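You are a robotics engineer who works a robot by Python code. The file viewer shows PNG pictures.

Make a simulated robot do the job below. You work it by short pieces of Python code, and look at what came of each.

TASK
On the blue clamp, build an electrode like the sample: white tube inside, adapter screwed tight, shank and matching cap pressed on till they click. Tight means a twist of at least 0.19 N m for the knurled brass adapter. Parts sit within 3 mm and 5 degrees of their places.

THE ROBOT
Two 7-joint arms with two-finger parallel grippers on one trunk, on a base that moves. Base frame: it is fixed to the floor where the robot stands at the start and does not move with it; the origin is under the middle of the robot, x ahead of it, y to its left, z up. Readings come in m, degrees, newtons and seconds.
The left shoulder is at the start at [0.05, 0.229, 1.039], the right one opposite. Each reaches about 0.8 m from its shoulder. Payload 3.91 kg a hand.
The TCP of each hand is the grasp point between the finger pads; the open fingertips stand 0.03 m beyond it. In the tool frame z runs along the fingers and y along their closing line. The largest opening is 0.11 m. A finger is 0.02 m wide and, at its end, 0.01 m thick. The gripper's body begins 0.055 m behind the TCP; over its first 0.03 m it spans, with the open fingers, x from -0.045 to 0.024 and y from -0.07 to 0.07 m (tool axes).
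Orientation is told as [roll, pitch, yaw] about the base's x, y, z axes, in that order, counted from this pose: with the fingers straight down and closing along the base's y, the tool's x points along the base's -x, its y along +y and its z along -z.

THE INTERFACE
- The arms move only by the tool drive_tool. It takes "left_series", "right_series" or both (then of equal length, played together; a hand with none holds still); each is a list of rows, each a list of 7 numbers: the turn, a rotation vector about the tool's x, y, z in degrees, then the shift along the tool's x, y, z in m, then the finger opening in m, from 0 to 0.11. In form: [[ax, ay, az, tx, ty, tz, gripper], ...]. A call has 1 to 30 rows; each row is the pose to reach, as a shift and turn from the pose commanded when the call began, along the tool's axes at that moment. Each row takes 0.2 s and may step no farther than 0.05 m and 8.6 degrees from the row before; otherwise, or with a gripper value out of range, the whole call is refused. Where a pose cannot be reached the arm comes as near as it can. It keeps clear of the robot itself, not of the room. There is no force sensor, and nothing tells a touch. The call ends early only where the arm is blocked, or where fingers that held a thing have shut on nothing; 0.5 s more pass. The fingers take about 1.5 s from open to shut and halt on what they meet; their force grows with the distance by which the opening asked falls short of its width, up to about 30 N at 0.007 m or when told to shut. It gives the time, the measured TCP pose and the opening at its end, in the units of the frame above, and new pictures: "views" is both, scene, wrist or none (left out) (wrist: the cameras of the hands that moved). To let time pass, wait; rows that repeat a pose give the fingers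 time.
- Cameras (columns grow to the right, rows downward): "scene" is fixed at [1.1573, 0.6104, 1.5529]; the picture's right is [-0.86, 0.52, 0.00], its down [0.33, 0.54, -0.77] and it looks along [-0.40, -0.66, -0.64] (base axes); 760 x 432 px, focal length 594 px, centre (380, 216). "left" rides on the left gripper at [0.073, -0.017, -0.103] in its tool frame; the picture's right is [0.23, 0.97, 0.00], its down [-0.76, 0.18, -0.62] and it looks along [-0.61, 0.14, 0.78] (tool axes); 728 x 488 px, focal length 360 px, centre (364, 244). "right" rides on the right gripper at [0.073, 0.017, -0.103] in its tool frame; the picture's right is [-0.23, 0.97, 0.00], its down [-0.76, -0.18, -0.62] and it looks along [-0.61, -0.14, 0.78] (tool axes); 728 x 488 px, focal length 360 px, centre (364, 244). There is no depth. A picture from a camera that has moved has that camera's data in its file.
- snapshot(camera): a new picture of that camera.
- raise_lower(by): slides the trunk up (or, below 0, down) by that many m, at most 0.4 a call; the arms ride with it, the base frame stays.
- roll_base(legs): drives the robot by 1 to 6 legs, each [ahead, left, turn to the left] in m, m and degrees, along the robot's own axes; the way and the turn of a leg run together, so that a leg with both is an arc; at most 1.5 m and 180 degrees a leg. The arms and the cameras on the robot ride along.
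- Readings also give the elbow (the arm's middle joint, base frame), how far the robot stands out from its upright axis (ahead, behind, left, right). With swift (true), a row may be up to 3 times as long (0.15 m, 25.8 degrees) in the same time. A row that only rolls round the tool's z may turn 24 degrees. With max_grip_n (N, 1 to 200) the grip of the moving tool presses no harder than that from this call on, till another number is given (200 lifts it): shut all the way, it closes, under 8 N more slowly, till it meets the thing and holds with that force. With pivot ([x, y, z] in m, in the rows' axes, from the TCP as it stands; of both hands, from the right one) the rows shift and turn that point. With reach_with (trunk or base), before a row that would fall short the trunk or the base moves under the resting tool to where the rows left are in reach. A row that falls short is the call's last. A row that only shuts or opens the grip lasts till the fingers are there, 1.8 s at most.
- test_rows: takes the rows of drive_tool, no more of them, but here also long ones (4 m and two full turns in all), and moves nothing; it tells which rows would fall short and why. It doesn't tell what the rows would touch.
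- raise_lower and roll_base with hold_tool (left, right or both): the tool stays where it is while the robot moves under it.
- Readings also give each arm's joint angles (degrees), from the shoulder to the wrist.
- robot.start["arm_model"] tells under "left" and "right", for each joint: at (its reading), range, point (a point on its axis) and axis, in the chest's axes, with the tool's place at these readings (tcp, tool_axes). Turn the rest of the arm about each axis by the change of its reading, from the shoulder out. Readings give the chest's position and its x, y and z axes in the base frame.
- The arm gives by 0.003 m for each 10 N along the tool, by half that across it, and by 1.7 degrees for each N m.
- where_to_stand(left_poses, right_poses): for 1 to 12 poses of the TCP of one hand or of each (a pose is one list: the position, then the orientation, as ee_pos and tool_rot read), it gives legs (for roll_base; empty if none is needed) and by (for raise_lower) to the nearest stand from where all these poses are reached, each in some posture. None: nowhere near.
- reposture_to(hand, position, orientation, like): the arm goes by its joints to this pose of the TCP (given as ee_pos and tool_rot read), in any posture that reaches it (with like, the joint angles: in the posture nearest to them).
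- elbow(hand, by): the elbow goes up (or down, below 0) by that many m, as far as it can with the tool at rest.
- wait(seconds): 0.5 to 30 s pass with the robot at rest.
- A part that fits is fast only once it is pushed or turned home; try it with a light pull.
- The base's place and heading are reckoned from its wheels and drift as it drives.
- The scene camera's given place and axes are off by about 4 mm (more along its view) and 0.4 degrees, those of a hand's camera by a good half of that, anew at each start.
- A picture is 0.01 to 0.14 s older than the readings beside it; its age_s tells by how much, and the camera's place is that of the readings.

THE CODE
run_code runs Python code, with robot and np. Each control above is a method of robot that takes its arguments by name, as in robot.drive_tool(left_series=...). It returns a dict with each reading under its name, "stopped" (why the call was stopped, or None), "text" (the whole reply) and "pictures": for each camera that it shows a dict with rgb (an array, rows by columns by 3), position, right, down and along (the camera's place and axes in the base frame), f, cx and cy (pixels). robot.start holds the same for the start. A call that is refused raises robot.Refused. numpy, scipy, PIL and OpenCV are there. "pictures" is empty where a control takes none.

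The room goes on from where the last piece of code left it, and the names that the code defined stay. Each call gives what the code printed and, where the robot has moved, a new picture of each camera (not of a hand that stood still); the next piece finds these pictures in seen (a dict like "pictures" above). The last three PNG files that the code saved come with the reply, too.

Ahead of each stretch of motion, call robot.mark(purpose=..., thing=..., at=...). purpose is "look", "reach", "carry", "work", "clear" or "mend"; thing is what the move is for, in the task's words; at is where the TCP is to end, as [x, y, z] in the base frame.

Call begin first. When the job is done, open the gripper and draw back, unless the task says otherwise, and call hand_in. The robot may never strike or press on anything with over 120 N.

Request:
begin()

```text
The code runs in /workdir/runs/start0.
time: 0.0
left_ee_pos: [0.3357, 0.1123, 1.1068]
left_tool_rot: [0.0, -0.1, 0.1]
left_width: 0.1102
left_joint angles: [117.9, 32.7, -72.5, 105.5, 123.9, -112.5, 83.4]
left_elbow: [0.288, 0.3819, 1.1742]
right_ee_pos: [0.3836, -0.1644, 1.0502]
right_tool_rot: [0.0, 0.1, -0.1]
right_width: 0.1099
right_joint angles: [104.1, 40.4, -68.5, 107.1, -69.0, 115.2, -106.5]
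right_elbow: [0.2902, -0.4142, 1.1064]
trunk travel left (down, up): [-0.259, 0.244]
robot x, y, heading: [0.0014, -0.0017, -0.1]
stands out: [0.428, 0.295, 0.445, 0.484]
chest position: [0.0001, -0.0006, 1.0383]
chest axes: [[1.0, 0.0, 0.0], [0.0, 1.0, 0.0], [0.0, 0.0, 1.0]]
at 0 s; pictures: scene, right, left
```

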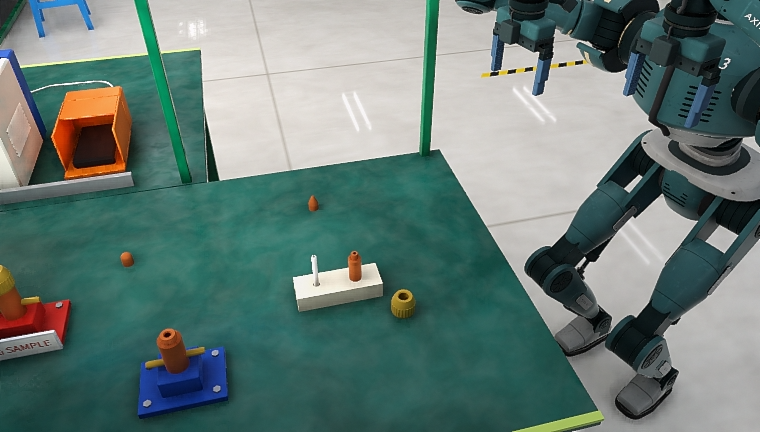

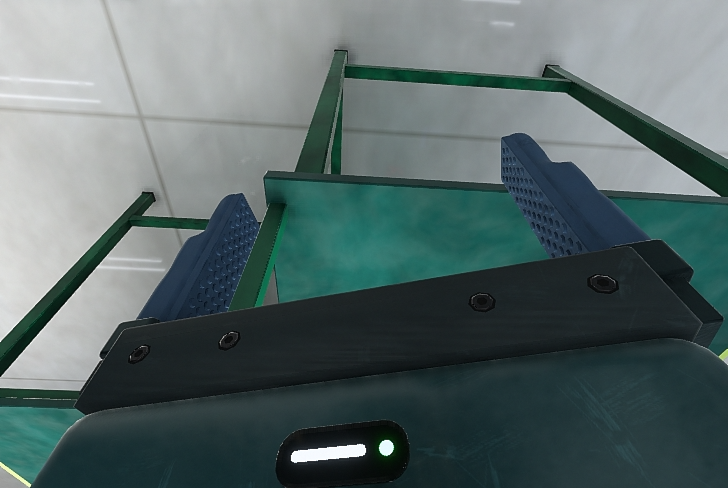

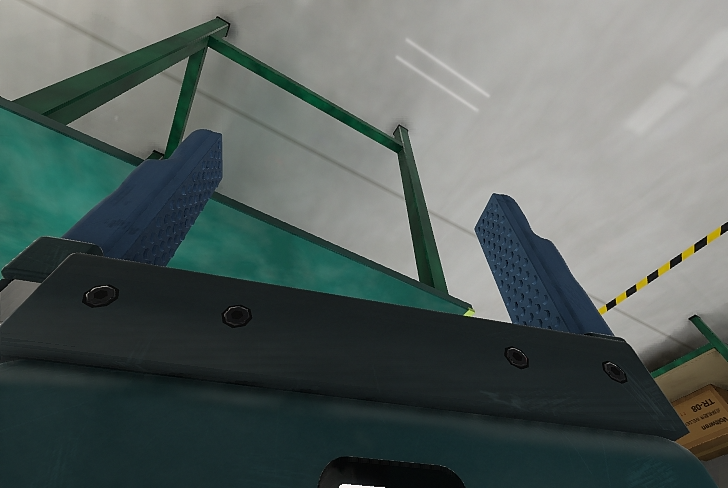

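```python
from PIL import Image
import cv2
print(robot.start.keys())
print(robot.start['arm_model'])
p=robot.start['pictures']
for k in p: print(k,{a:(b if a!='rgb' else b.shape) for a,b in p[k].items()})
def crop(img,x0,y0,x1,y1,s,name):
    im=Image.fromarray(img[y0:y1,x0:x1]).resize((int((x1-x0)*s),int((y1-y0)*s)),Image.BICUBIC); im.save(name)
frames=[robot.snapshot(camera='scene')['pictures']['scene']['rgb'].astype(float) for i in range(8)]
S=np.mean(frames,0).astype(np.uint8)
crop(S,0,230,250,432,5,'a.png'); crop(S,270,180,440,330,7,'b.png'); crop(S,0,0,760,432,2,'c.png')
```

```text
dict_keys(['stopped', 'text', 'time', 'left_ee_pos', 'left_tool_rot', 'left_width', 'left_joint angles', 'left_elbow', 'right_ee_pos', 'right_tool_rot', 'right_width', 'right_joint angles', 'right_elbow', 'trunk travel left (down, up)', 'robot x, y, heading', 'stands out', 'chest position', 'chest axes', 'pictures', 'arm_model'])
{'left': {'at': [117.91, 32.75, -72.53, 105.49, 123.91, -112.53, 83.45], 'range': [[-66.0, 170.0], [-23.0, 147.0], [-147.0, 147.0], [2.0, 144.0], [-164.0, 164.0], [-115.0, 115.0], [-172.0, 172.0]], 'point': [[0.05, 0.1646, 0.0], [0.05, 0.229, 0.0], [0.1191, 0.2793, 0.0366], [0.2867, 0.3807, 0.1322], [0.3128, 0.2987, 0.1793], [0.3344, 0.1115, 0.2574], [0.3343, 0.1115, 0.2024]], 'axis': [[0.0, -1.0, 0.0], [-0.4681, 0.0, 0.8837], [-0.7432, -0.541, -0.3937], [0.59, -0.2525, -0.7669], [-0.1055, 0.9176, -0.3832], [-0.9935, -0.1139, 0.0006], [0.0006, 0.0002, 1.0]], 'slides': [False, False, False, False, False, False, False], 'tcp': [0.3343, 0.1115, 0.0674], 'tool_axes': [[-1.0, 0.0002, 0.0006], [0.0002, 1.0, -0.0002], [-0.0006, -0.0002, -1.0]]}, 'right': {'at': [104.08, 40.42, -68.54, 107.11, -68.99, 115.16, -106.5], 'range': [[-66.0, 170.0], [-23.0, 147.0], [-147.0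, 147.0], [2.0, 144.0], [-164.0, 164.0], [-115.0, 115.0], [-172.0, 172.0]], 'point': [[0.05, -0.1646, 0.0], [0.05, -0.229, 0.0], [0.1187, -0.2893, 0.0172], [0.2888, -0.4158, 0.0674], [0.3306, -0.3407, 0.1147], [0.383, -0.1637, 0.2014], [0.383, -0.1637, 0.1464]], 'axis': [[0.0, -1.0, 0.0], [0.2433, 0.0, -0.97], [0.7384, -0.6484, 0.1852], [-0.4565, -0.2785, 0.845], [0.2571, 0.8679, 0.425], [-0.9588, 0.284, 0.0], [0.0, -0.0003, -1.0]], 'slides': [False, False, False, False, False, False, False], 'tcp': [0.383, -0.1637, 0.0114], 'tool_axes': [[-1.0, -0.0001, 0.0], [-0.0001, 1.0, -0.0003], [0.0, -0.0003, -1.0]]}}
scene {'position': array([1.1573, 0.6104, 1.5529]), 'right': array([-0.8558,  0.5173,  0.    ]), 'down': array([ 0.3286,  0.5436, -0.7724]), 'along': array([-0.3995, -0.661 , -0.6352]), 'f': 593.5, 'cx': 380.0, 'cy': 216.0, 'age_s': 0.067, 'rgb': (432, 760, 3)}
right {'position': array([ 0.3088, -0.1477,  1.1522]), 'right': array([ 0.2278,  0.9737, -0.0018]), 'down': array([ 0.7613, -0.1771,  0.6237]), 'along': array([ 0.607 , -0.1434, -0.7816]), 'f': 360.3, 'cx': 364.0, 'cy': 244.0, 'age_s': 0.025, 'rgb': (488, 728, 3)}
left {'position': array([0.2604, 0.0943, 1.2096]), 'right': array([-2.258e-01,  9.742e-01,  7.000e-04]), 'down': array([0.7618, 0.1762, 0.6233]), 'along': array([ 0.6071,  0.1413, -0.782 ]), 'f': 360.3, 'cx': 364.0, 'cy': 244.0, 'age_s': 0.055, 'rgb': (488, 728, 3)}
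at 0 s; pictures: a.png, b.png, c.png
```

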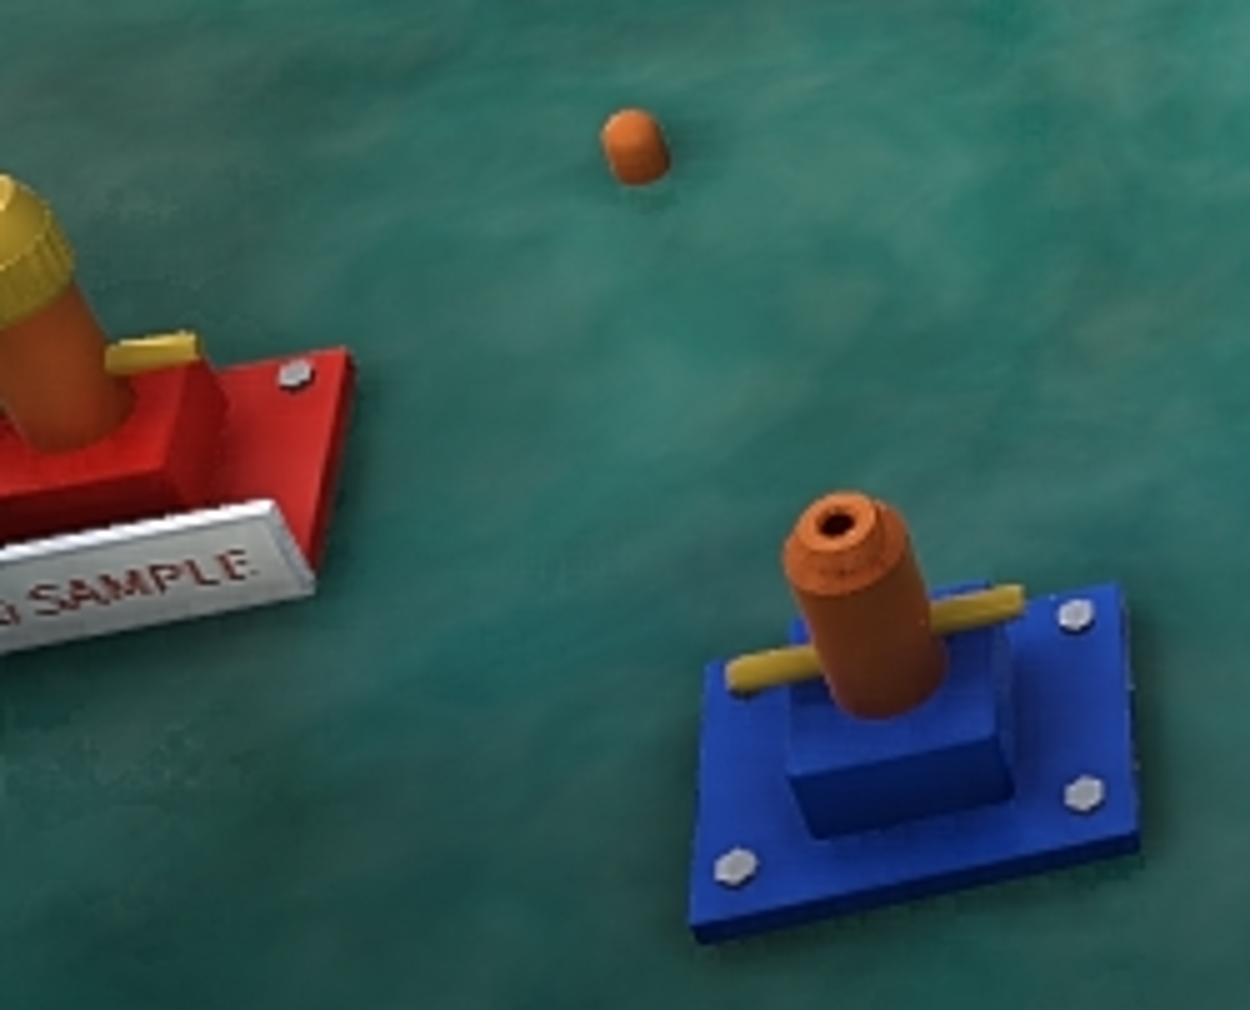

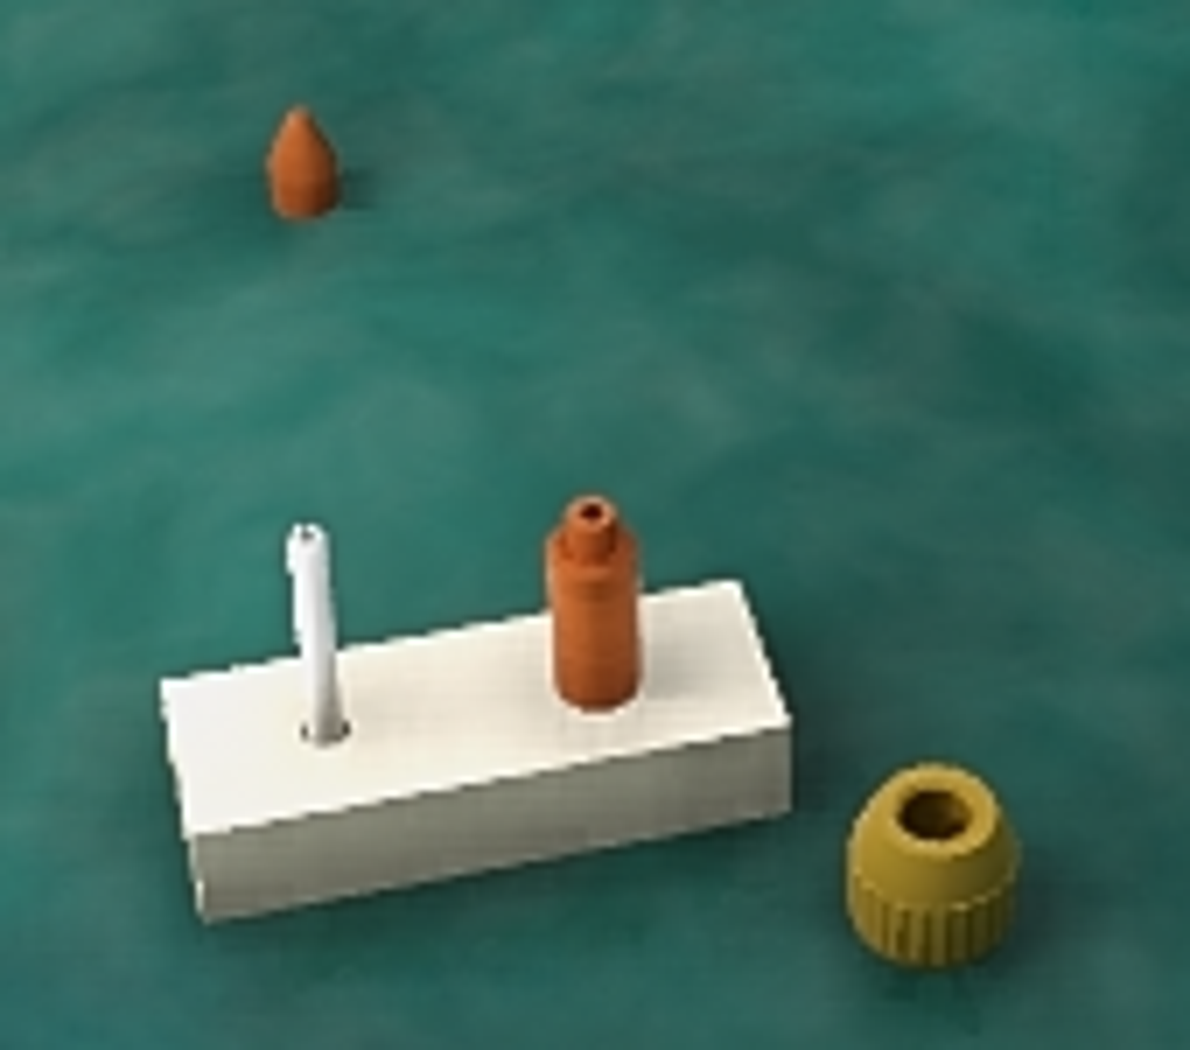

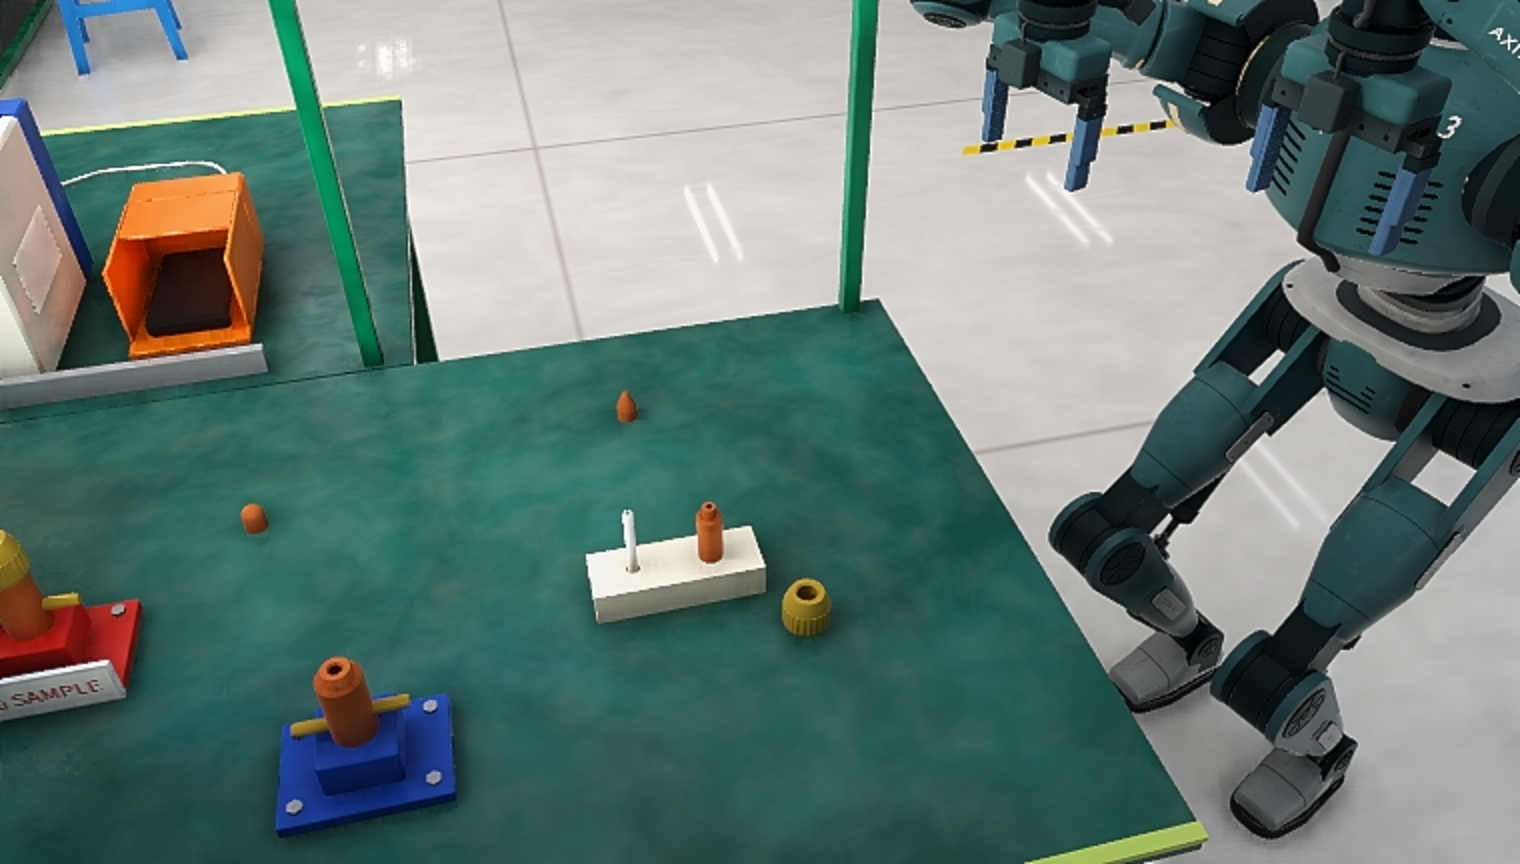

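```python
from scipy.spatial.transform import Rotation as Rot
np.set_printoptions(precision=4,suppress=True,linewidth=160)
def ray(c,u,v):
    d=c['along']+c['right']*(u-c['cx'])/c['f']+c['down']*(v-c['cy'])/c['f']
    return np.array(c['position']),d/np.linalg.norm(d)
def tri(obs):
    A=np.zeros((3,3));b=np.zeros(3)
    for c,u,v in obs:
        o,d=ray(c,u,v);M=np.eye(3)-np.outer(d,d);A+=M;b+=M@o
    P=np.linalg.solve(A,b)
    return P,[np.linalg.norm(np.cross(P-ray(c,u,v)[0],ray(c,u,v)[1])) for c,u,v in obs]
def onz(c,u,v,z):
    o,d=ray(c,u,v);return o+d*(z-o[2])/d[2]
def proj(c,P):
    d=np.array(P)-c['position'];z=d@c['along']
    return np.stack([c['cx']+c['f']*(d@c['right'])/z,c['cy']+c['f']*(d@c['down'])/z],-1)
P0=robot.start['pictures']
crop(P0['right']['rgb'],230,140,330,240,8,'a.png');crop(P0['left']['rgb'],420,270,520,340,8,'b.png')
im=np.concatenate([S[125:185,400:460],S[372:432,570:630]],1);crop(im,0,0,120,60,10,'c.png')
print(tri([(P0['scene'],439.5,150),(P0['right'],264,179)]))
print(tri([(P0['scene'],604,418),(P0['left'],474,313)]))
```

```text
(array([ 0.4592, -0.2882,  0.8182]), [np.float64(0.0022285448914211013), np.float64(0.0022285448914209608)])
(array([0.6613, 0.3771, 0.8194]), [np.float64(0.0048597279489772955), np.float64(0.004859727948977284)])
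at 0 s; pictures: a.png, b.png, c.png
```

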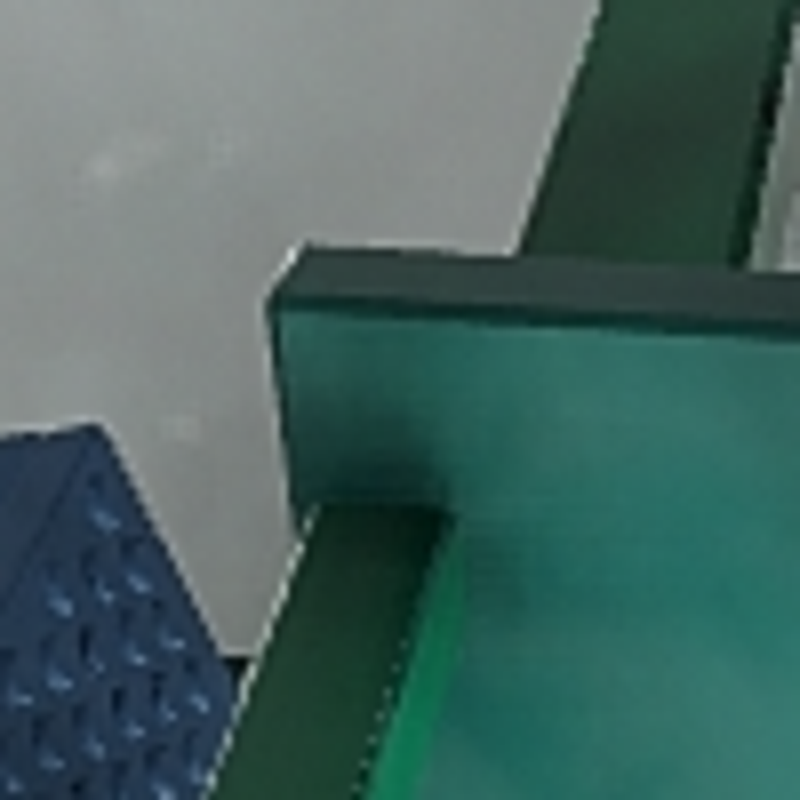

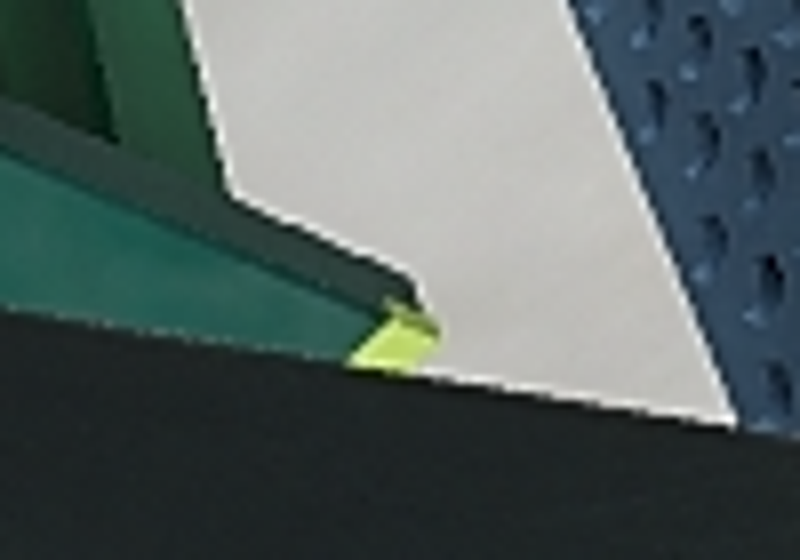

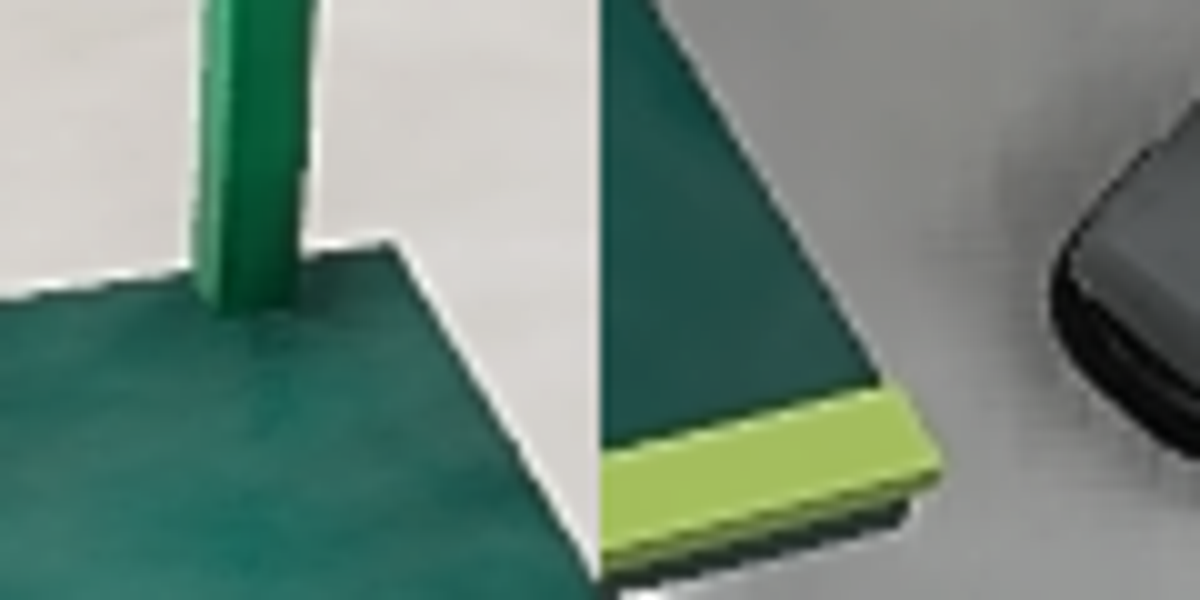

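```python
sc=P0['scene'];ZT=0.818
for n,(u,v,h) in dict(c1=(439.5,150,0),c2=(604,418,0),back=(0,211,0),front=(513,432,0),post1=(425,155,0),post2=(187,182,0),
   adapter=(403.3,309,0),cone=(313.5,207.5,0),dome=(127.7,262,0),rackA=(299.5,311.5,0),rackB=(382.7,295.5,0),
   tube=(316.5,284,.03),shank=(355.5,277,.03),plateA=(139,418,0),plateB=(228,400,0),plateC=(223,347,.01),plateD=(141,363,.01),redB=(70,300,.01),sampbase=(15,312,.045),base=(177,364,.045)).items():
    print(n,onz(sc,u,v,ZT+h))
def height(c,xy,u,v):
    o,d=ray(c,u,v); t=((np.array(xy[:2])-o[:2])@d[:2])/(d[:2]@d[:2]); return o+t*d
A=onz(sc,299.5,311.5,ZT);print('rack',height(sc,A,297,299.3))
A=onz(sc,139.5,418.5,ZT);print('plate',height(sc,A,138,415))
C=(onz(sc,138,415,ZT+.01)+onz(sc,223.3,346.7,ZT+.01))/2;print(C,height(sc,C,167.3,334.5),height(sc,C,177,364))
A=onz(sc,403.3,309,ZT);print('adapter',height(sc,A,403.5,296))
A=onz(sc,316.5,284,ZT+.03);print('tube',height(sc,A,313.7,256))
A=onz(sc,355.5,277,ZT+.03);print('shank',height(sc,A,354.5,253))
```

```text
c1 [ 0.4591 -0.2854  0.818 ]
c2 [0.6576 0.3807 0.818 ]
back [ 1.3276 -0.5548  0.818 ]
front [0.779  0.3319 0.818 ]
post1 [ 0.4986 -0.2856  0.818 ]
post2 [ 0.9832 -0.4595  0.818 ]
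adapter [0.7865 0.0706 0.818 ]
cone [ 0.7943 -0.2453  0.818 ]
dome [ 1.1465 -0.2764  0.818 ]
rackA [ 0.9342 -0.0125  0.818 ]
rackB [0.7998 0.0276 0.818 ]
tube [ 0.894  -0.0267  0.848 ]
shank [ 0.8314 -0.0076  0.848 ]
plateA [1.2063 0.049  0.818 ]
plateB [1.0914 0.0853 0.818 ]
plateC [1.0668 0.0005 0.828 ]
plateD [ 1.1806 -0.034   0.828 ]
redB [ 1.2488 -0.2213  0.828 ]
sampbase [ 1.3206 -0.1985  0.863 ]
base [1.1366 0.025  0.863 ]
rack [ 0.9356 -0.0129  0.8474]
plate [1.2057 0.0501 0.8265]
[1.1359 0.0258 0.828 ] [1.1358 0.0258 0.9274] [1.1366 0.0257 0.8638]
adapter [0.7868 0.0703 0.849 ]
tube [ 0.8941 -0.0267  0.911 ]
shank [ 0.8315 -0.0077  0.9025]
at 0 s; pictures: none, as the robot has not moved
```

```python
th=np.radians(-17.1);es=np.array([np.cos(th),np.sin(th),0]);ed=np.array([np.sin(th),-np.cos(th),0]);C2=np.array([0.6576,0.3807,0])
def T2B(s,d,z): return C2+s*es+d*ed+np.array([0,0,z])
def B2T(P): P=np.array(P);return np.array([(P-C2)@es,(P-C2)@ed,P[2]])
pts=dict(adapter=[.7865,.0706,.85],shank=[.8314,-.0076,.89],tube=[.894,-.0267,.92],clamp=[1.136,.0258,.95],clampHi=[1.136,.0258,1.08],cone=[.7943,-.2453,.85],dome=[1.1465,-.2764,.85])
for k in pts: print(k,B2T(pts[k]))
base=[pts[k]+[0,0,-107] for k in ['adapter','shank','tube','clamp','clampHi']]
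for extra in [None,'cone','dome']:
    try:
        r=robot.where_to_stand(right_poses=base+([pts[extra]+[0,0,-107]] if extra else []));print(extra,r['text'])
    except Exception as e: print(extra,e)
for extra in ['cone','dome']:
    r=robot.where_to_stand(right_poses=base,left_poses=[pts[extra]+[0,0,-107],pts['clampHi']+[0,0,-107]]);print('L',extra,r['text'])
    r=robot.where_to_stand(right_poses=[pts[extra]+[0,0,-107]]);print('only',extra,r['text'])
# floor map
def ortho(c,z,x0,x1,y0,y1,res,img=None):
    xs=np.arange(x1,x0,-res);ys=np.arange(y1,y0,-res);X,Y=np.meshgrid(xs,ys,indexing='ij')
    P=np.stack([X,Y,np.full_like(X,z)],-1);uv=proj(c,P).astype(np.float32)
    uv[((P-c['position'])@c['along'])<0.01]=-10
    return cv2.remap(c['rgb'] if img is None else img,uv[...,0],uv[...,1],cv2.INTER_CUBIC)
Image.fromarray(np.concatenate([ortho(P0['left'],0,-.5,2.5,-1,2.5,.005),ortho(P0['scene'],0,-.5,2.5,-1,2.5,.005)],1)).save('a.png')
crop(S,500,0,760,432,3,'b.png')
```

```text
adapter [0.2144 0.2585 0.85  ]
shank [0.2803 0.32   0.89  ]
tube [0.3457 0.3199 0.92  ]
clamp [0.5616 0.1985 0.95  ]
clampHi [0.5616 0.1985 1.08  ]
cone [0.3147 0.5581 0.85  ]
dome [0.6605 0.4843 0.85  ]
None legs: [[0.9, 0.6, 0.0]]
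by: 0.0
cone legs: [[1.05, 0.45, 0.0], [0.0, 0.0, -15.0]]
by: 0.0
dome legs: [[1.05, 0.45, 0.0]]
by: -0.1
L cone legs: None
by: None
only cone legs: [[0.225, 0.0, 0.0], [0.0, 0.0, 15.0]]
by: 0.0
L dome legs: None
by: None
only dome legs: [[1.125, 0.45, 0.0], [0.0, 0.0, -15.0]]
by: 0.0
at 0 s; pictures: scene, a.png, b.png
```

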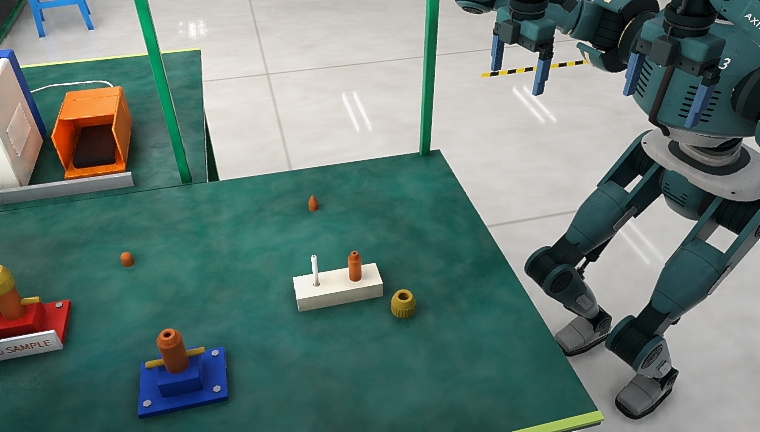

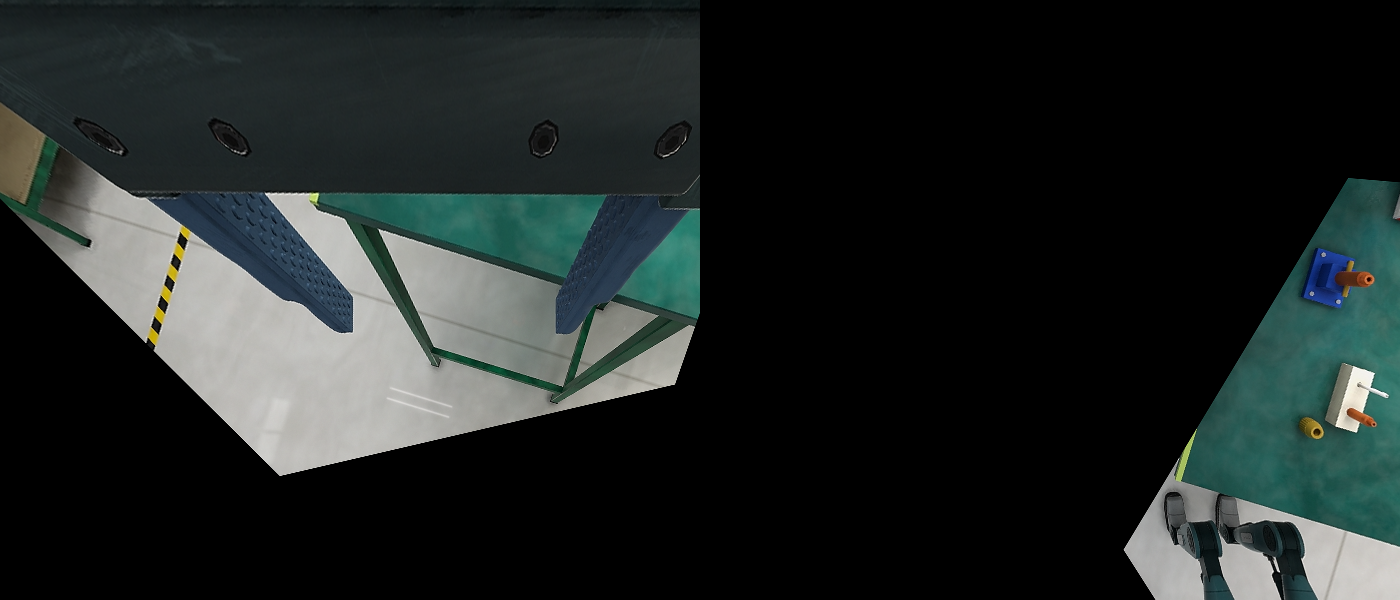

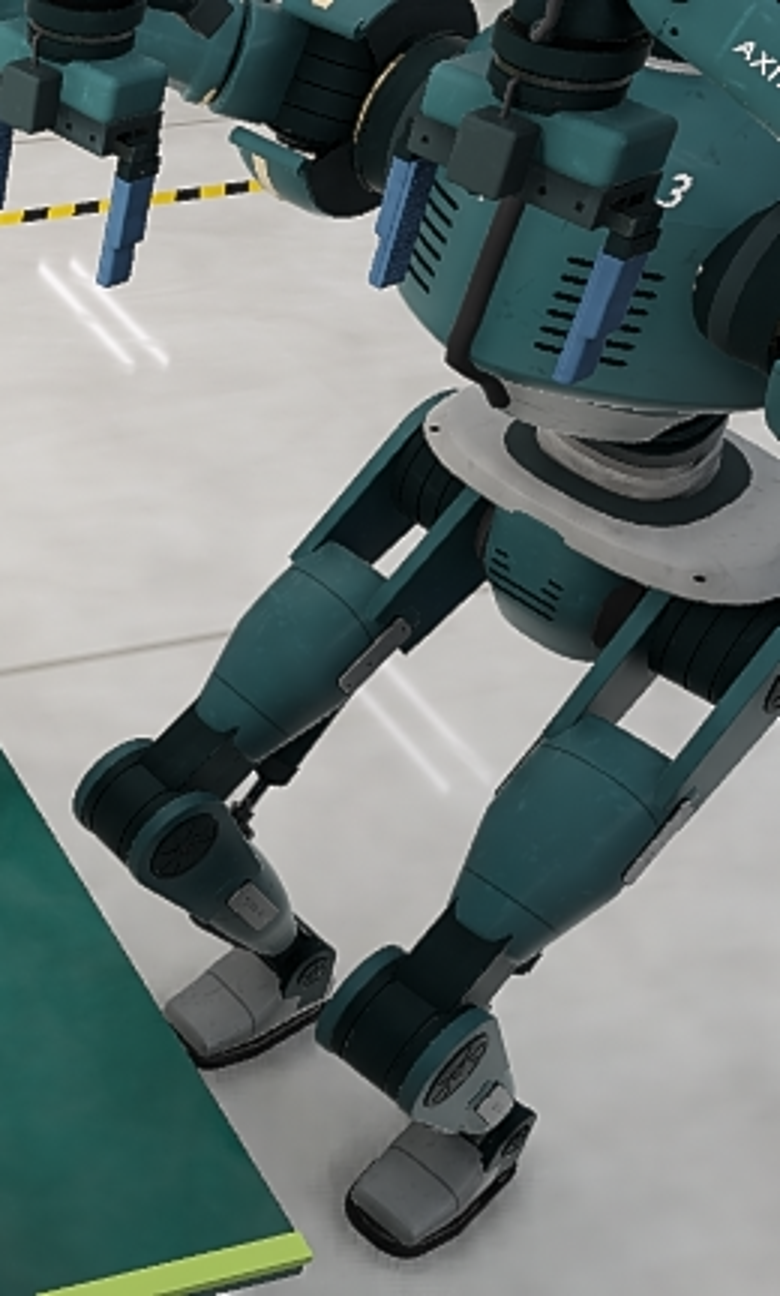

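```python
def ony(c,u,v,y):
    o,d=ray(c,u,v);return o+d*(y-o[1])/d[1]
for n,(u,v,y) in dict(bar=(652,119,0),bar2=(668,70,0),pelv=(681,173,0),pelv2=(670,195,0),knee=(625,352,.17),kneeR=(540,275,-.15),thigh=(677,262,.15)).items(): print(n,ony(sc,u,v,y))
from scipy.optimize import least_squares
AM=robot.start['arm_model']
def fk(h,q):
    m=AM[h];R=np.eye(3);t=np.zeros(3);J=[]
    for a,p_,q0,qq in zip(m['axis'],m['point'],m['at'],q):
        a=np.array(a)/np.linalg.norm(a);p_=np.array(p_);J.append(R@p_+t)
        r=Rot.from_rotvec(a*np.radians(qq-q0)).as_matrix()
        t=t+R@(p_-r@p_);R=R@r
    return R@np.array(m['tcp'])+t,R@np.array(m['tool_axes']).T,J
R0=np.diag([-1.,1,-1])
def Rrpy(r,p,y): return Rot.from_euler('xyz',[r,p,y],degrees=True).as_matrix()@R0
def ik(h,P,R,q0=None):
    m=AM[h];q0=np.array(m['at'] if q0 is None else q0,float);lo,hi=np.array(m['range']).T;q0=np.clip(q0,lo+1,hi-1)
    def f(q):
        p_,r,_=fk(h,q);return np.r_[(p_-P)*1000,Rot.from_matrix(r@R.T).as_rotvec()*300,(q-q0)*.01]
    s=least_squares(f,q0,bounds=(lo,hi));return s.x,np.linalg.norm(s.fun[:6])
for (s0,d0,hz) in [(.55,-.24,1.2),(.58,-.22,1.15)]:
  print(s0,d0,hz)
  for h,k,tilt in [('right','tube',0),('right','clamp',0),('right','adapter',0),('right','shank',0),('right','clampHi',0),('right','cone',-45),('left','dome',-30),('right','dome',-45)]:
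    t=B2T(pts[k]);P=np.array([t[1]-d0,t[0]-s0,t[2]-hz]);q,e=ik(h,P,Rrpy(0,tilt,30 if (h,k)==('right','dome') else 0));print(h,k,P,q.round(),round(e,1))
```

```text
bar [0.1509 0.     0.947 ]
bar2 [0.1518 0.     1.0531]
pelv [-0.0374  0.      0.7457]
pelv2 [-0.0269  0.      0.6849]
knee [0.2333 0.17   0.4451]
kneeR [ 0.1854 -0.15    0.3948]
thigh [0.1313 0.15   0.664 ]
0.55 -0.24 1.2
right tube [ 0.5599 -0.2043 -0.28  ] [  79.   32.  -89.   72.  -97.   83. -141.] 0.0
right clamp [ 0.4385  0.0116 -0.25  ] [  81.   12.  -90.   90.  -99.   88. -103.] 0.0
right adapter [ 0.4985 -0.3356 -0.35  ] [  71.   53.  -90.   82. -100.   73. -150.] 0.0
right shank [ 0.56   -0.2697 -0.31  ] [  76.   38.  -89.   69.  -97.   79. -149.] 0.0
right clampHi [ 0.4385  0.0116 -0.12  ] [  94.   12.  -82.   89.  -86.   99. -102.] 0.0
right cone [ 0.7981 -0.2353 -0.35  ] [  71.    4. -102.    8.  -86.   23. -172.] 38.1
left dome [ 0.7243  0.1105 -0.35  ] [  73.   -7. -101.    8.   85.  -43.   22.] 7.6
right dome [ 0.7243  0.1105 -0.35  ] [  70.  -20. -108.   11.  -90.   23. -172.] 44.9
0.58 -0.22 1.15
right tube [ 0.5399 -0.2343 -0.23  ] [  83.   40.  -86.   80.  -95.   88. -140.] 0.0
right clamp [ 0.4185 -0.0184 -0.2   ] [  85.   19.  -86.  100.  -94.   93. -100.] 0.0
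right adapter [ 0.4785 -0.3656 -0.3   ] [  75.   61.  -89.   89.  -97.   78. -151.] 0.0
right shank [ 0.54   -0.2997 -0.26  ] [  80.   46.  -87.   78.  -96.   84. -148.] 0.0
right clampHi [ 0.4185 -0.0184 -0.07  ] [  98.   17.  -78.   95.  -81.  104. -100.] 0.0
right cone [ 0.7781 -0.2653 -0.3   ] [  75.   10.  -97.   14.  -90.   28. -172.] 6.9
left dome [ 0.7043  0.0805 -0.3   ] [  81.    2. -107.   35.   78.  -49.   43.] 0.0
right dome [ 0.7043  0.0805 -0.3   ] [  75.  -15. -105.   18.  -90.   28. -172.] 4.0
at 0 s; pictures: none, as the robot has not moved
```

```python
robot.mark(purpose='reach',thing='white tube',at=[0.894,-0.027,0.92])
r=robot.raise_lower(by=0.14);print(r['stopped'])
r=robot.roll_base(legs=[[0.125,0.713,-30]]);print(r['text'])
```

```text
None
time: 9.1
left_ee_pos: [0.6527, 0.5774, 1.2464]
left_tool_rot: [-0.1, 0.0, -31.6]
left_width: 0.1102
left_joint angles: [117.9, 32.8, -72.5, 105.5, 123.9, -112.6, 83.4]
left_elbow: [0.751, 0.8318, 1.3109]
right_ee_pos: [0.5495, 0.3171, 1.1901]
right_tool_rot: [0.0, 0.0, -31.6]
right_width: 0.1099
right_joint angles: [104.0, 40.4, -68.4, 107.1, -69.0, 115.3, -106.5]
right_elbow: [0.3385, 0.1506, 1.2459]
trunk travel left (down, up): [-0.399, 0.104]
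robot x, y, heading: [0.3099, 0.6559, -31.6]
stands out: [0.428, 0.295, 0.445, 0.484]
chest position: [0.309, 0.6572, 1.1785]
chest axes: [[0.8514, -0.5245, -0.0001], [0.5245, 0.8514, 0.0003], [-0.0001, -0.0003, 1.0]]
at 9 s; pictures: scene, right, left
```

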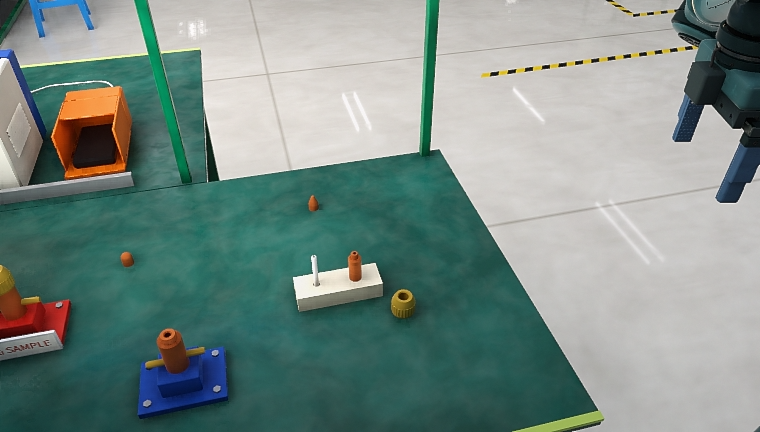

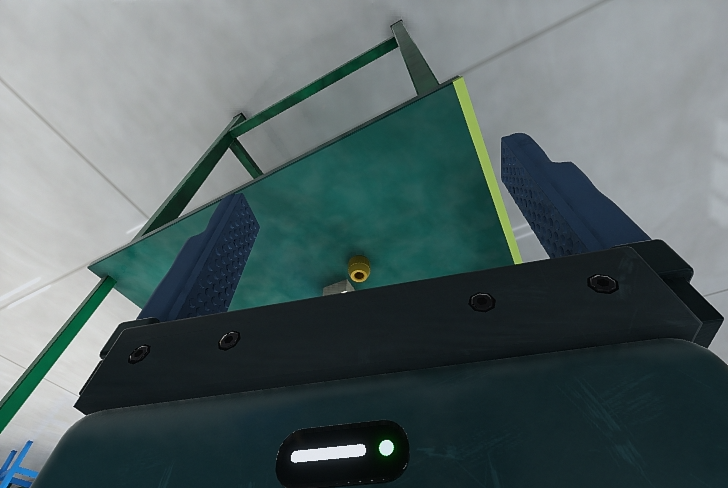

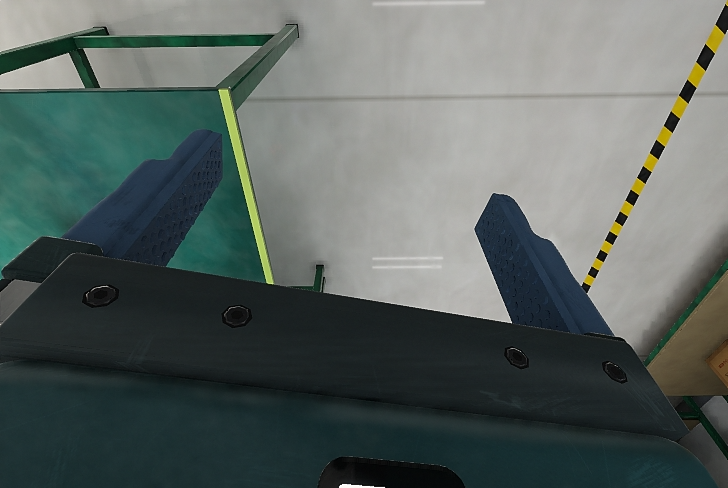

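```python
P1=dict(seen)
print(onz(P1['left'],229,90,ZT),onz(P1['right'],463.5,78,ZT),onz(P1['right'],88,267.5,ZT),onz(P0['left'],475,311.5,ZT),onz(P0['right'],263.5,178,ZT))
print(tri([(P1['left'],229,90),(P1['right'],463.5,78)]))
print(B2T(onz(P1['left'],273,284,ZT)),B2T(onz(P1['right'],522,262,ZT)),B2T(onz(P1['left'],320,266,0)))
def arc_leg(cur,tgt):
    dth=tgt[2]-cur[2];ch=np.array(tgt[:2])-np.array(cur[:2]);a=np.radians(dth)/2
    k=a/np.sin(a) if abs(a)>1e-6 else 1
    ang=np.arctan2(ch[1],ch[0])-np.radians(cur[2])-a;L=np.linalg.norm(ch)*k
    return [float(L*np.cos(ang)),float(L*np.sin(ang)),float(dth)]
tg=T2B(.55,-.23,0);leg=arc_leg(r['robot x, y, heading'],[tg[0],tg[1],-106]);print(tg,leg)
```

```text
[0.6614 0.3738 0.818 ] [0.6641 0.374  0.818 ] [ 0.4557 -0.2836  0.818 ] [0.661  0.3737 0.818 ] [ 0.4596 -0.2905  0.818 ]
(array([0.6619, 0.3745, 0.821 ]), [np.float64(0.0010884519671097292), np.float64(0.0010884519671095093)])
[0.3892 0.0137 0.818 ] [0.3473 0.0078 0.818 ] [1.0752 0.0639 0.    ]
[1.2509 0.4388 0.    ] [0.5827824170954685, 0.8578375219944226, -74.4]
at 9 s; pictures: none, as the robot has not moved
```

```python
r=robot.roll_base(legs=[leg]);print(r['text'])
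```

```text
time: 16.8
left_ee_pos: [1.2502, 0.0927, 1.247]
left_tool_rot: [0.0, 0.1, -106.1]
left_width: 0.1102
left_joint angles: [117.9, 32.8, -72.5, 105.4, 123.9, -112.6, 83.4]
left_elbow: [1.5216, 0.0637, 1.3113]
right_ee_pos: [0.9728, 0.123, 1.1915]
right_tool_rot: [0.0, 0.0, -106.1]
right_width: 0.1099
right_joint angles: [104.0, 40.4, -68.4, 107.1, -69.0, 115.3, -106.5]
right_elbow: [0.7568, 0.2786, 1.2466]
trunk travel left (down, up): [-0.399, 0.104]
robot x, y, heading: [1.2354, 0.4443, -106.3]
stands out: [0.428, 0.295, 0.445, 0.484]
chest position: [1.236, 0.4461, 1.1784]
chest axes: [[-0.2768, -0.9609, 0.0003], [0.9609, -0.2768, 0.0002], [-0.0001, 0.0003, 1.0]]
cut short: leg 1
at 17 s; pictures: scene, right, left
```

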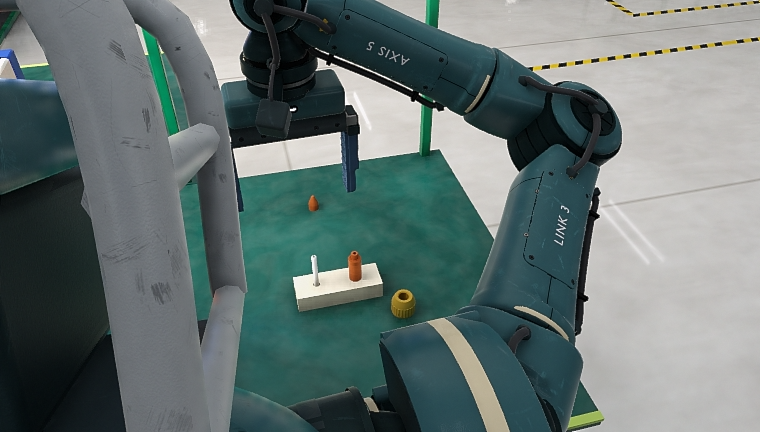

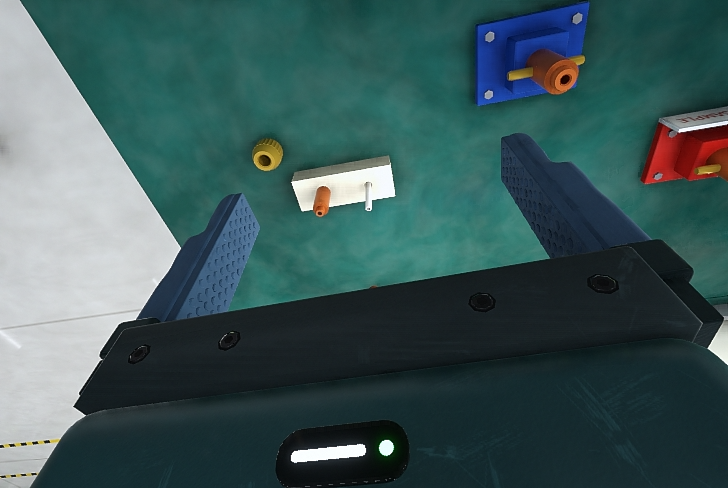

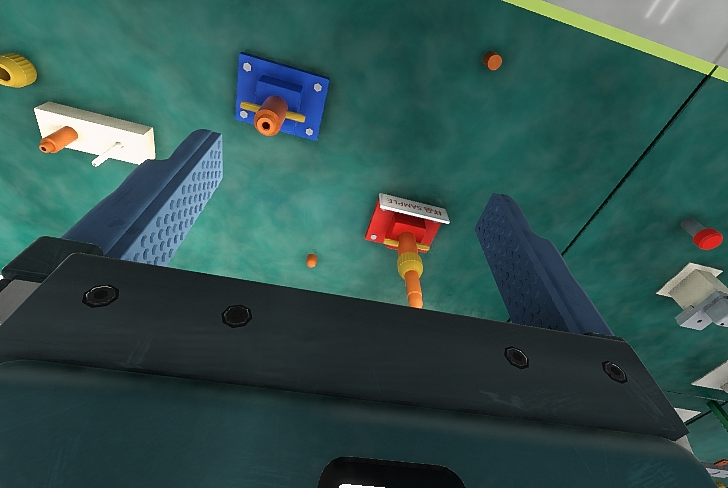

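```python
print(r['stopped'],{k:v for k,v in r.items() if k not in('pictures','text')})
def snap(cam,n=6):
    ps=[robot.snapshot(camera=cam) for i in range(n)]
    c=dict(ps[-1]['pictures'][cam]);c['rgb']=np.mean([p_['pictures'][cam]['rgb'].astype(float) for p_ in ps],0).round().astype(np.uint8)
    c['rd']={k:v for k,v in ps[-1].items() if k not in('pictures','text')}
    return c
L2=snap('left');R2=snap('right')
print({k:v for k,v in L2.items() if k!='rgb'})
im=np.concatenate([L2['rgb'][265:315,390:440],L2['rgb'][236:286,287:337],L2['rgb'][36:86,468:518]],1)[::-1,::-1];crop(im,0,0,150,50,10,'a.png')
crop(L2['rgb'][::-1,::-1],728-470,488-320,728-350,488-180,7,'b.png')
```

```text
None {'stopped': None, 'time': 16.8, 'left_ee_pos': [1.2502, 0.0927, 1.247], 'left_tool_rot': [0.0, 0.1, -106.1], 'left_width': 0.1102, 'left_joint angles': [117.9, 32.8, -72.5, 105.4, 123.9, -112.6, 83.4], 'left_elbow': [1.5216, 0.0637, 1.3113], 'right_ee_pos': [0.9728, 0.123, 1.1915], 'right_tool_rot': [0.0, 0.0, -106.1], 'right_width': 0.1099, 'right_joint angles': [104.0, 40.4, -68.4, 107.1, -69.0, 115.3, -106.5], 'right_elbow': [0.7568, 0.2786, 1.2466], 'trunk travel left (down, up)': [-0.399, 0.104], 'robot x, y, heading': [1.2354, 0.4443, -106.3], 'stands out': [0.428, 0.295, 0.445, 0.484], 'chest position': [1.236, 0.4461, 1.1784], 'chest axes': [[-0.2768, -0.9609, 0.0003], [0.9609, -0.2768, 0.0002], [-0.0001, 0.0003, 1.0]], 'cut short': 'leg 1'}
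{'position': array([1.2552, 0.167 , 1.3513]), 'right': array([ 0.9987, -0.0523, -0.0006]), 'down': array([-0.0405, -0.7817,  0.6222]), 'along': array([-0.033 , -0.6214, -0.7828]), 'f': 360.3, 'cx': 364.0, 'cy': 244.0, 'age_s': 0.047, 'rd': {'stopped': None, 'taken': ''}}
at 17 s; pictures: a.png, b.png
```

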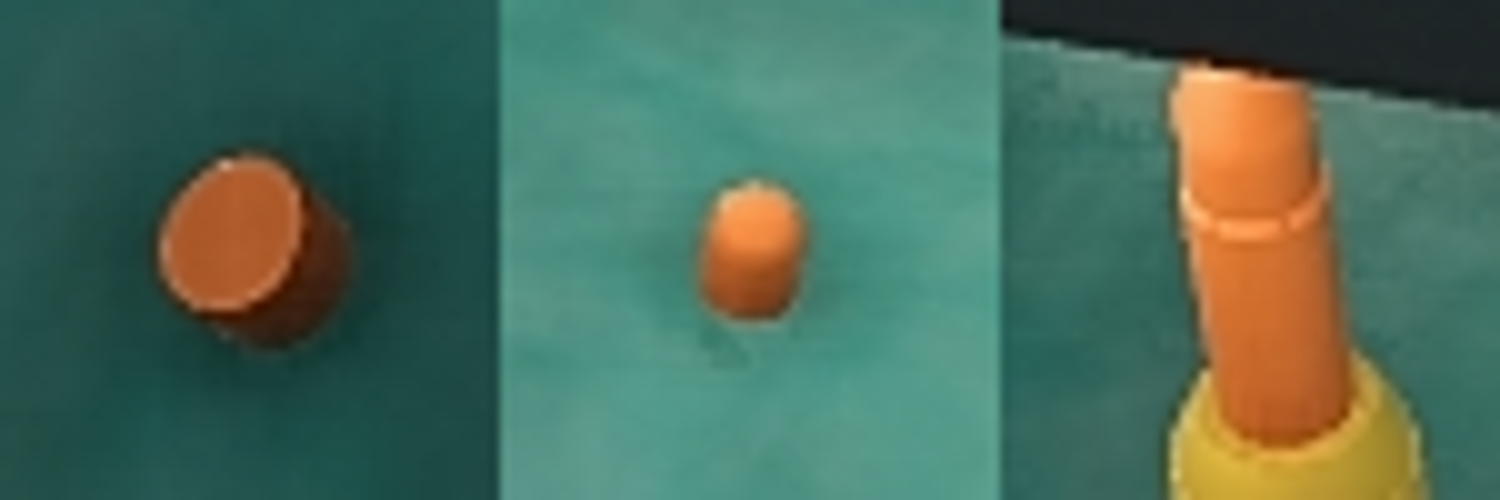

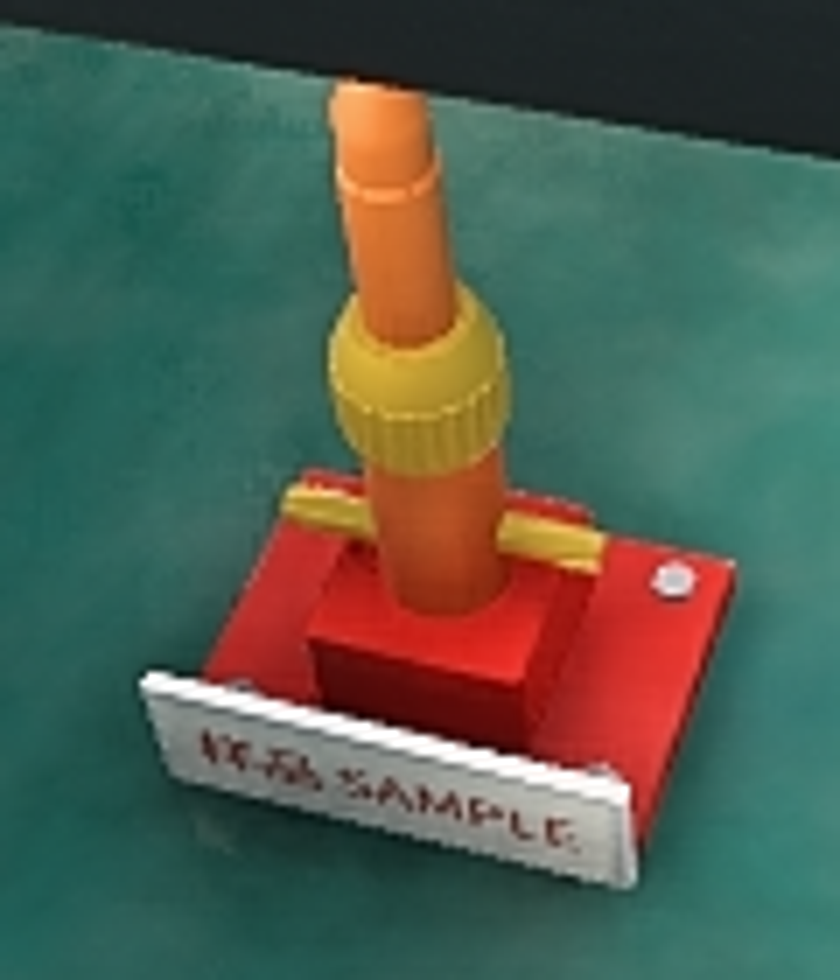

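```python
from PIL import ImageDraw
def tile(c,u,v,hw,size=500,over=None,step=None):
    x0=int(round(u-hw));y0=int(round(v-hw));n=2*hw;s=size/n
    im=Image.fromarray(c['rgb']).crop((x0,y0,x0+n,y0+n)).resize((size,size),Image.BICUBIC);d=ImageDraw.Draw(im)
    st=step or (5 if n<=40 else 10 if n<=110 else 20)
    for k in range(-(-x0//st)*st,x0+n,st): d.line([((k-x0)*s,0),((k-x0)*s,8)],fill='yellow');d.text(((k-x0)*s+2,8),str(k),fill='yellow')
    for k in range(-(-y0//st)*st,y0+n,st): d.line([(0,(k-y0)*s),(8,(k-y0)*s)],fill='yellow');d.text((10,(k-y0)*s-5),str(k),fill='yellow')
    for pts_,col in (over or []):
        for a,b in np.atleast_2d(pts_): d.ellipse([(a-x0)*s-1,(b-y0)*s-1,(a-x0)*s+1,(b-y0)*s+1],fill=col)
    d.text((size-130,size-14),f'o=({x0},{y0}) s={s:.2f}',fill='white')
    return np.array(im)
def sheet(ts,name,cols=3):
    ts=list(ts)
    while len(ts)%cols: ts.append(np.zeros_like(ts[0]))
    Image.fromarray(np.concatenate([np.concatenate(ts[i:i+cols],1) for i in range(0,len(ts),cols)],0)).save(name)
sheet([tile(R2,555,75,25),tile(R2,368,195,25),tile(R2,322,200,25),tile(L2,270,120,25),tile(L2,107,152,25),tile(L2,58,140,25)],'a.png')
sheet([tile(R2,268,155,25),tile(L2,25,70,25),tile(L2,312,261,25),tile(R2,532,55,62),tile(L2,282,95,50),tile(R2,344,185,62)],'b.png')
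```

```text
at 17 s; pictures: a.png, b.png
```

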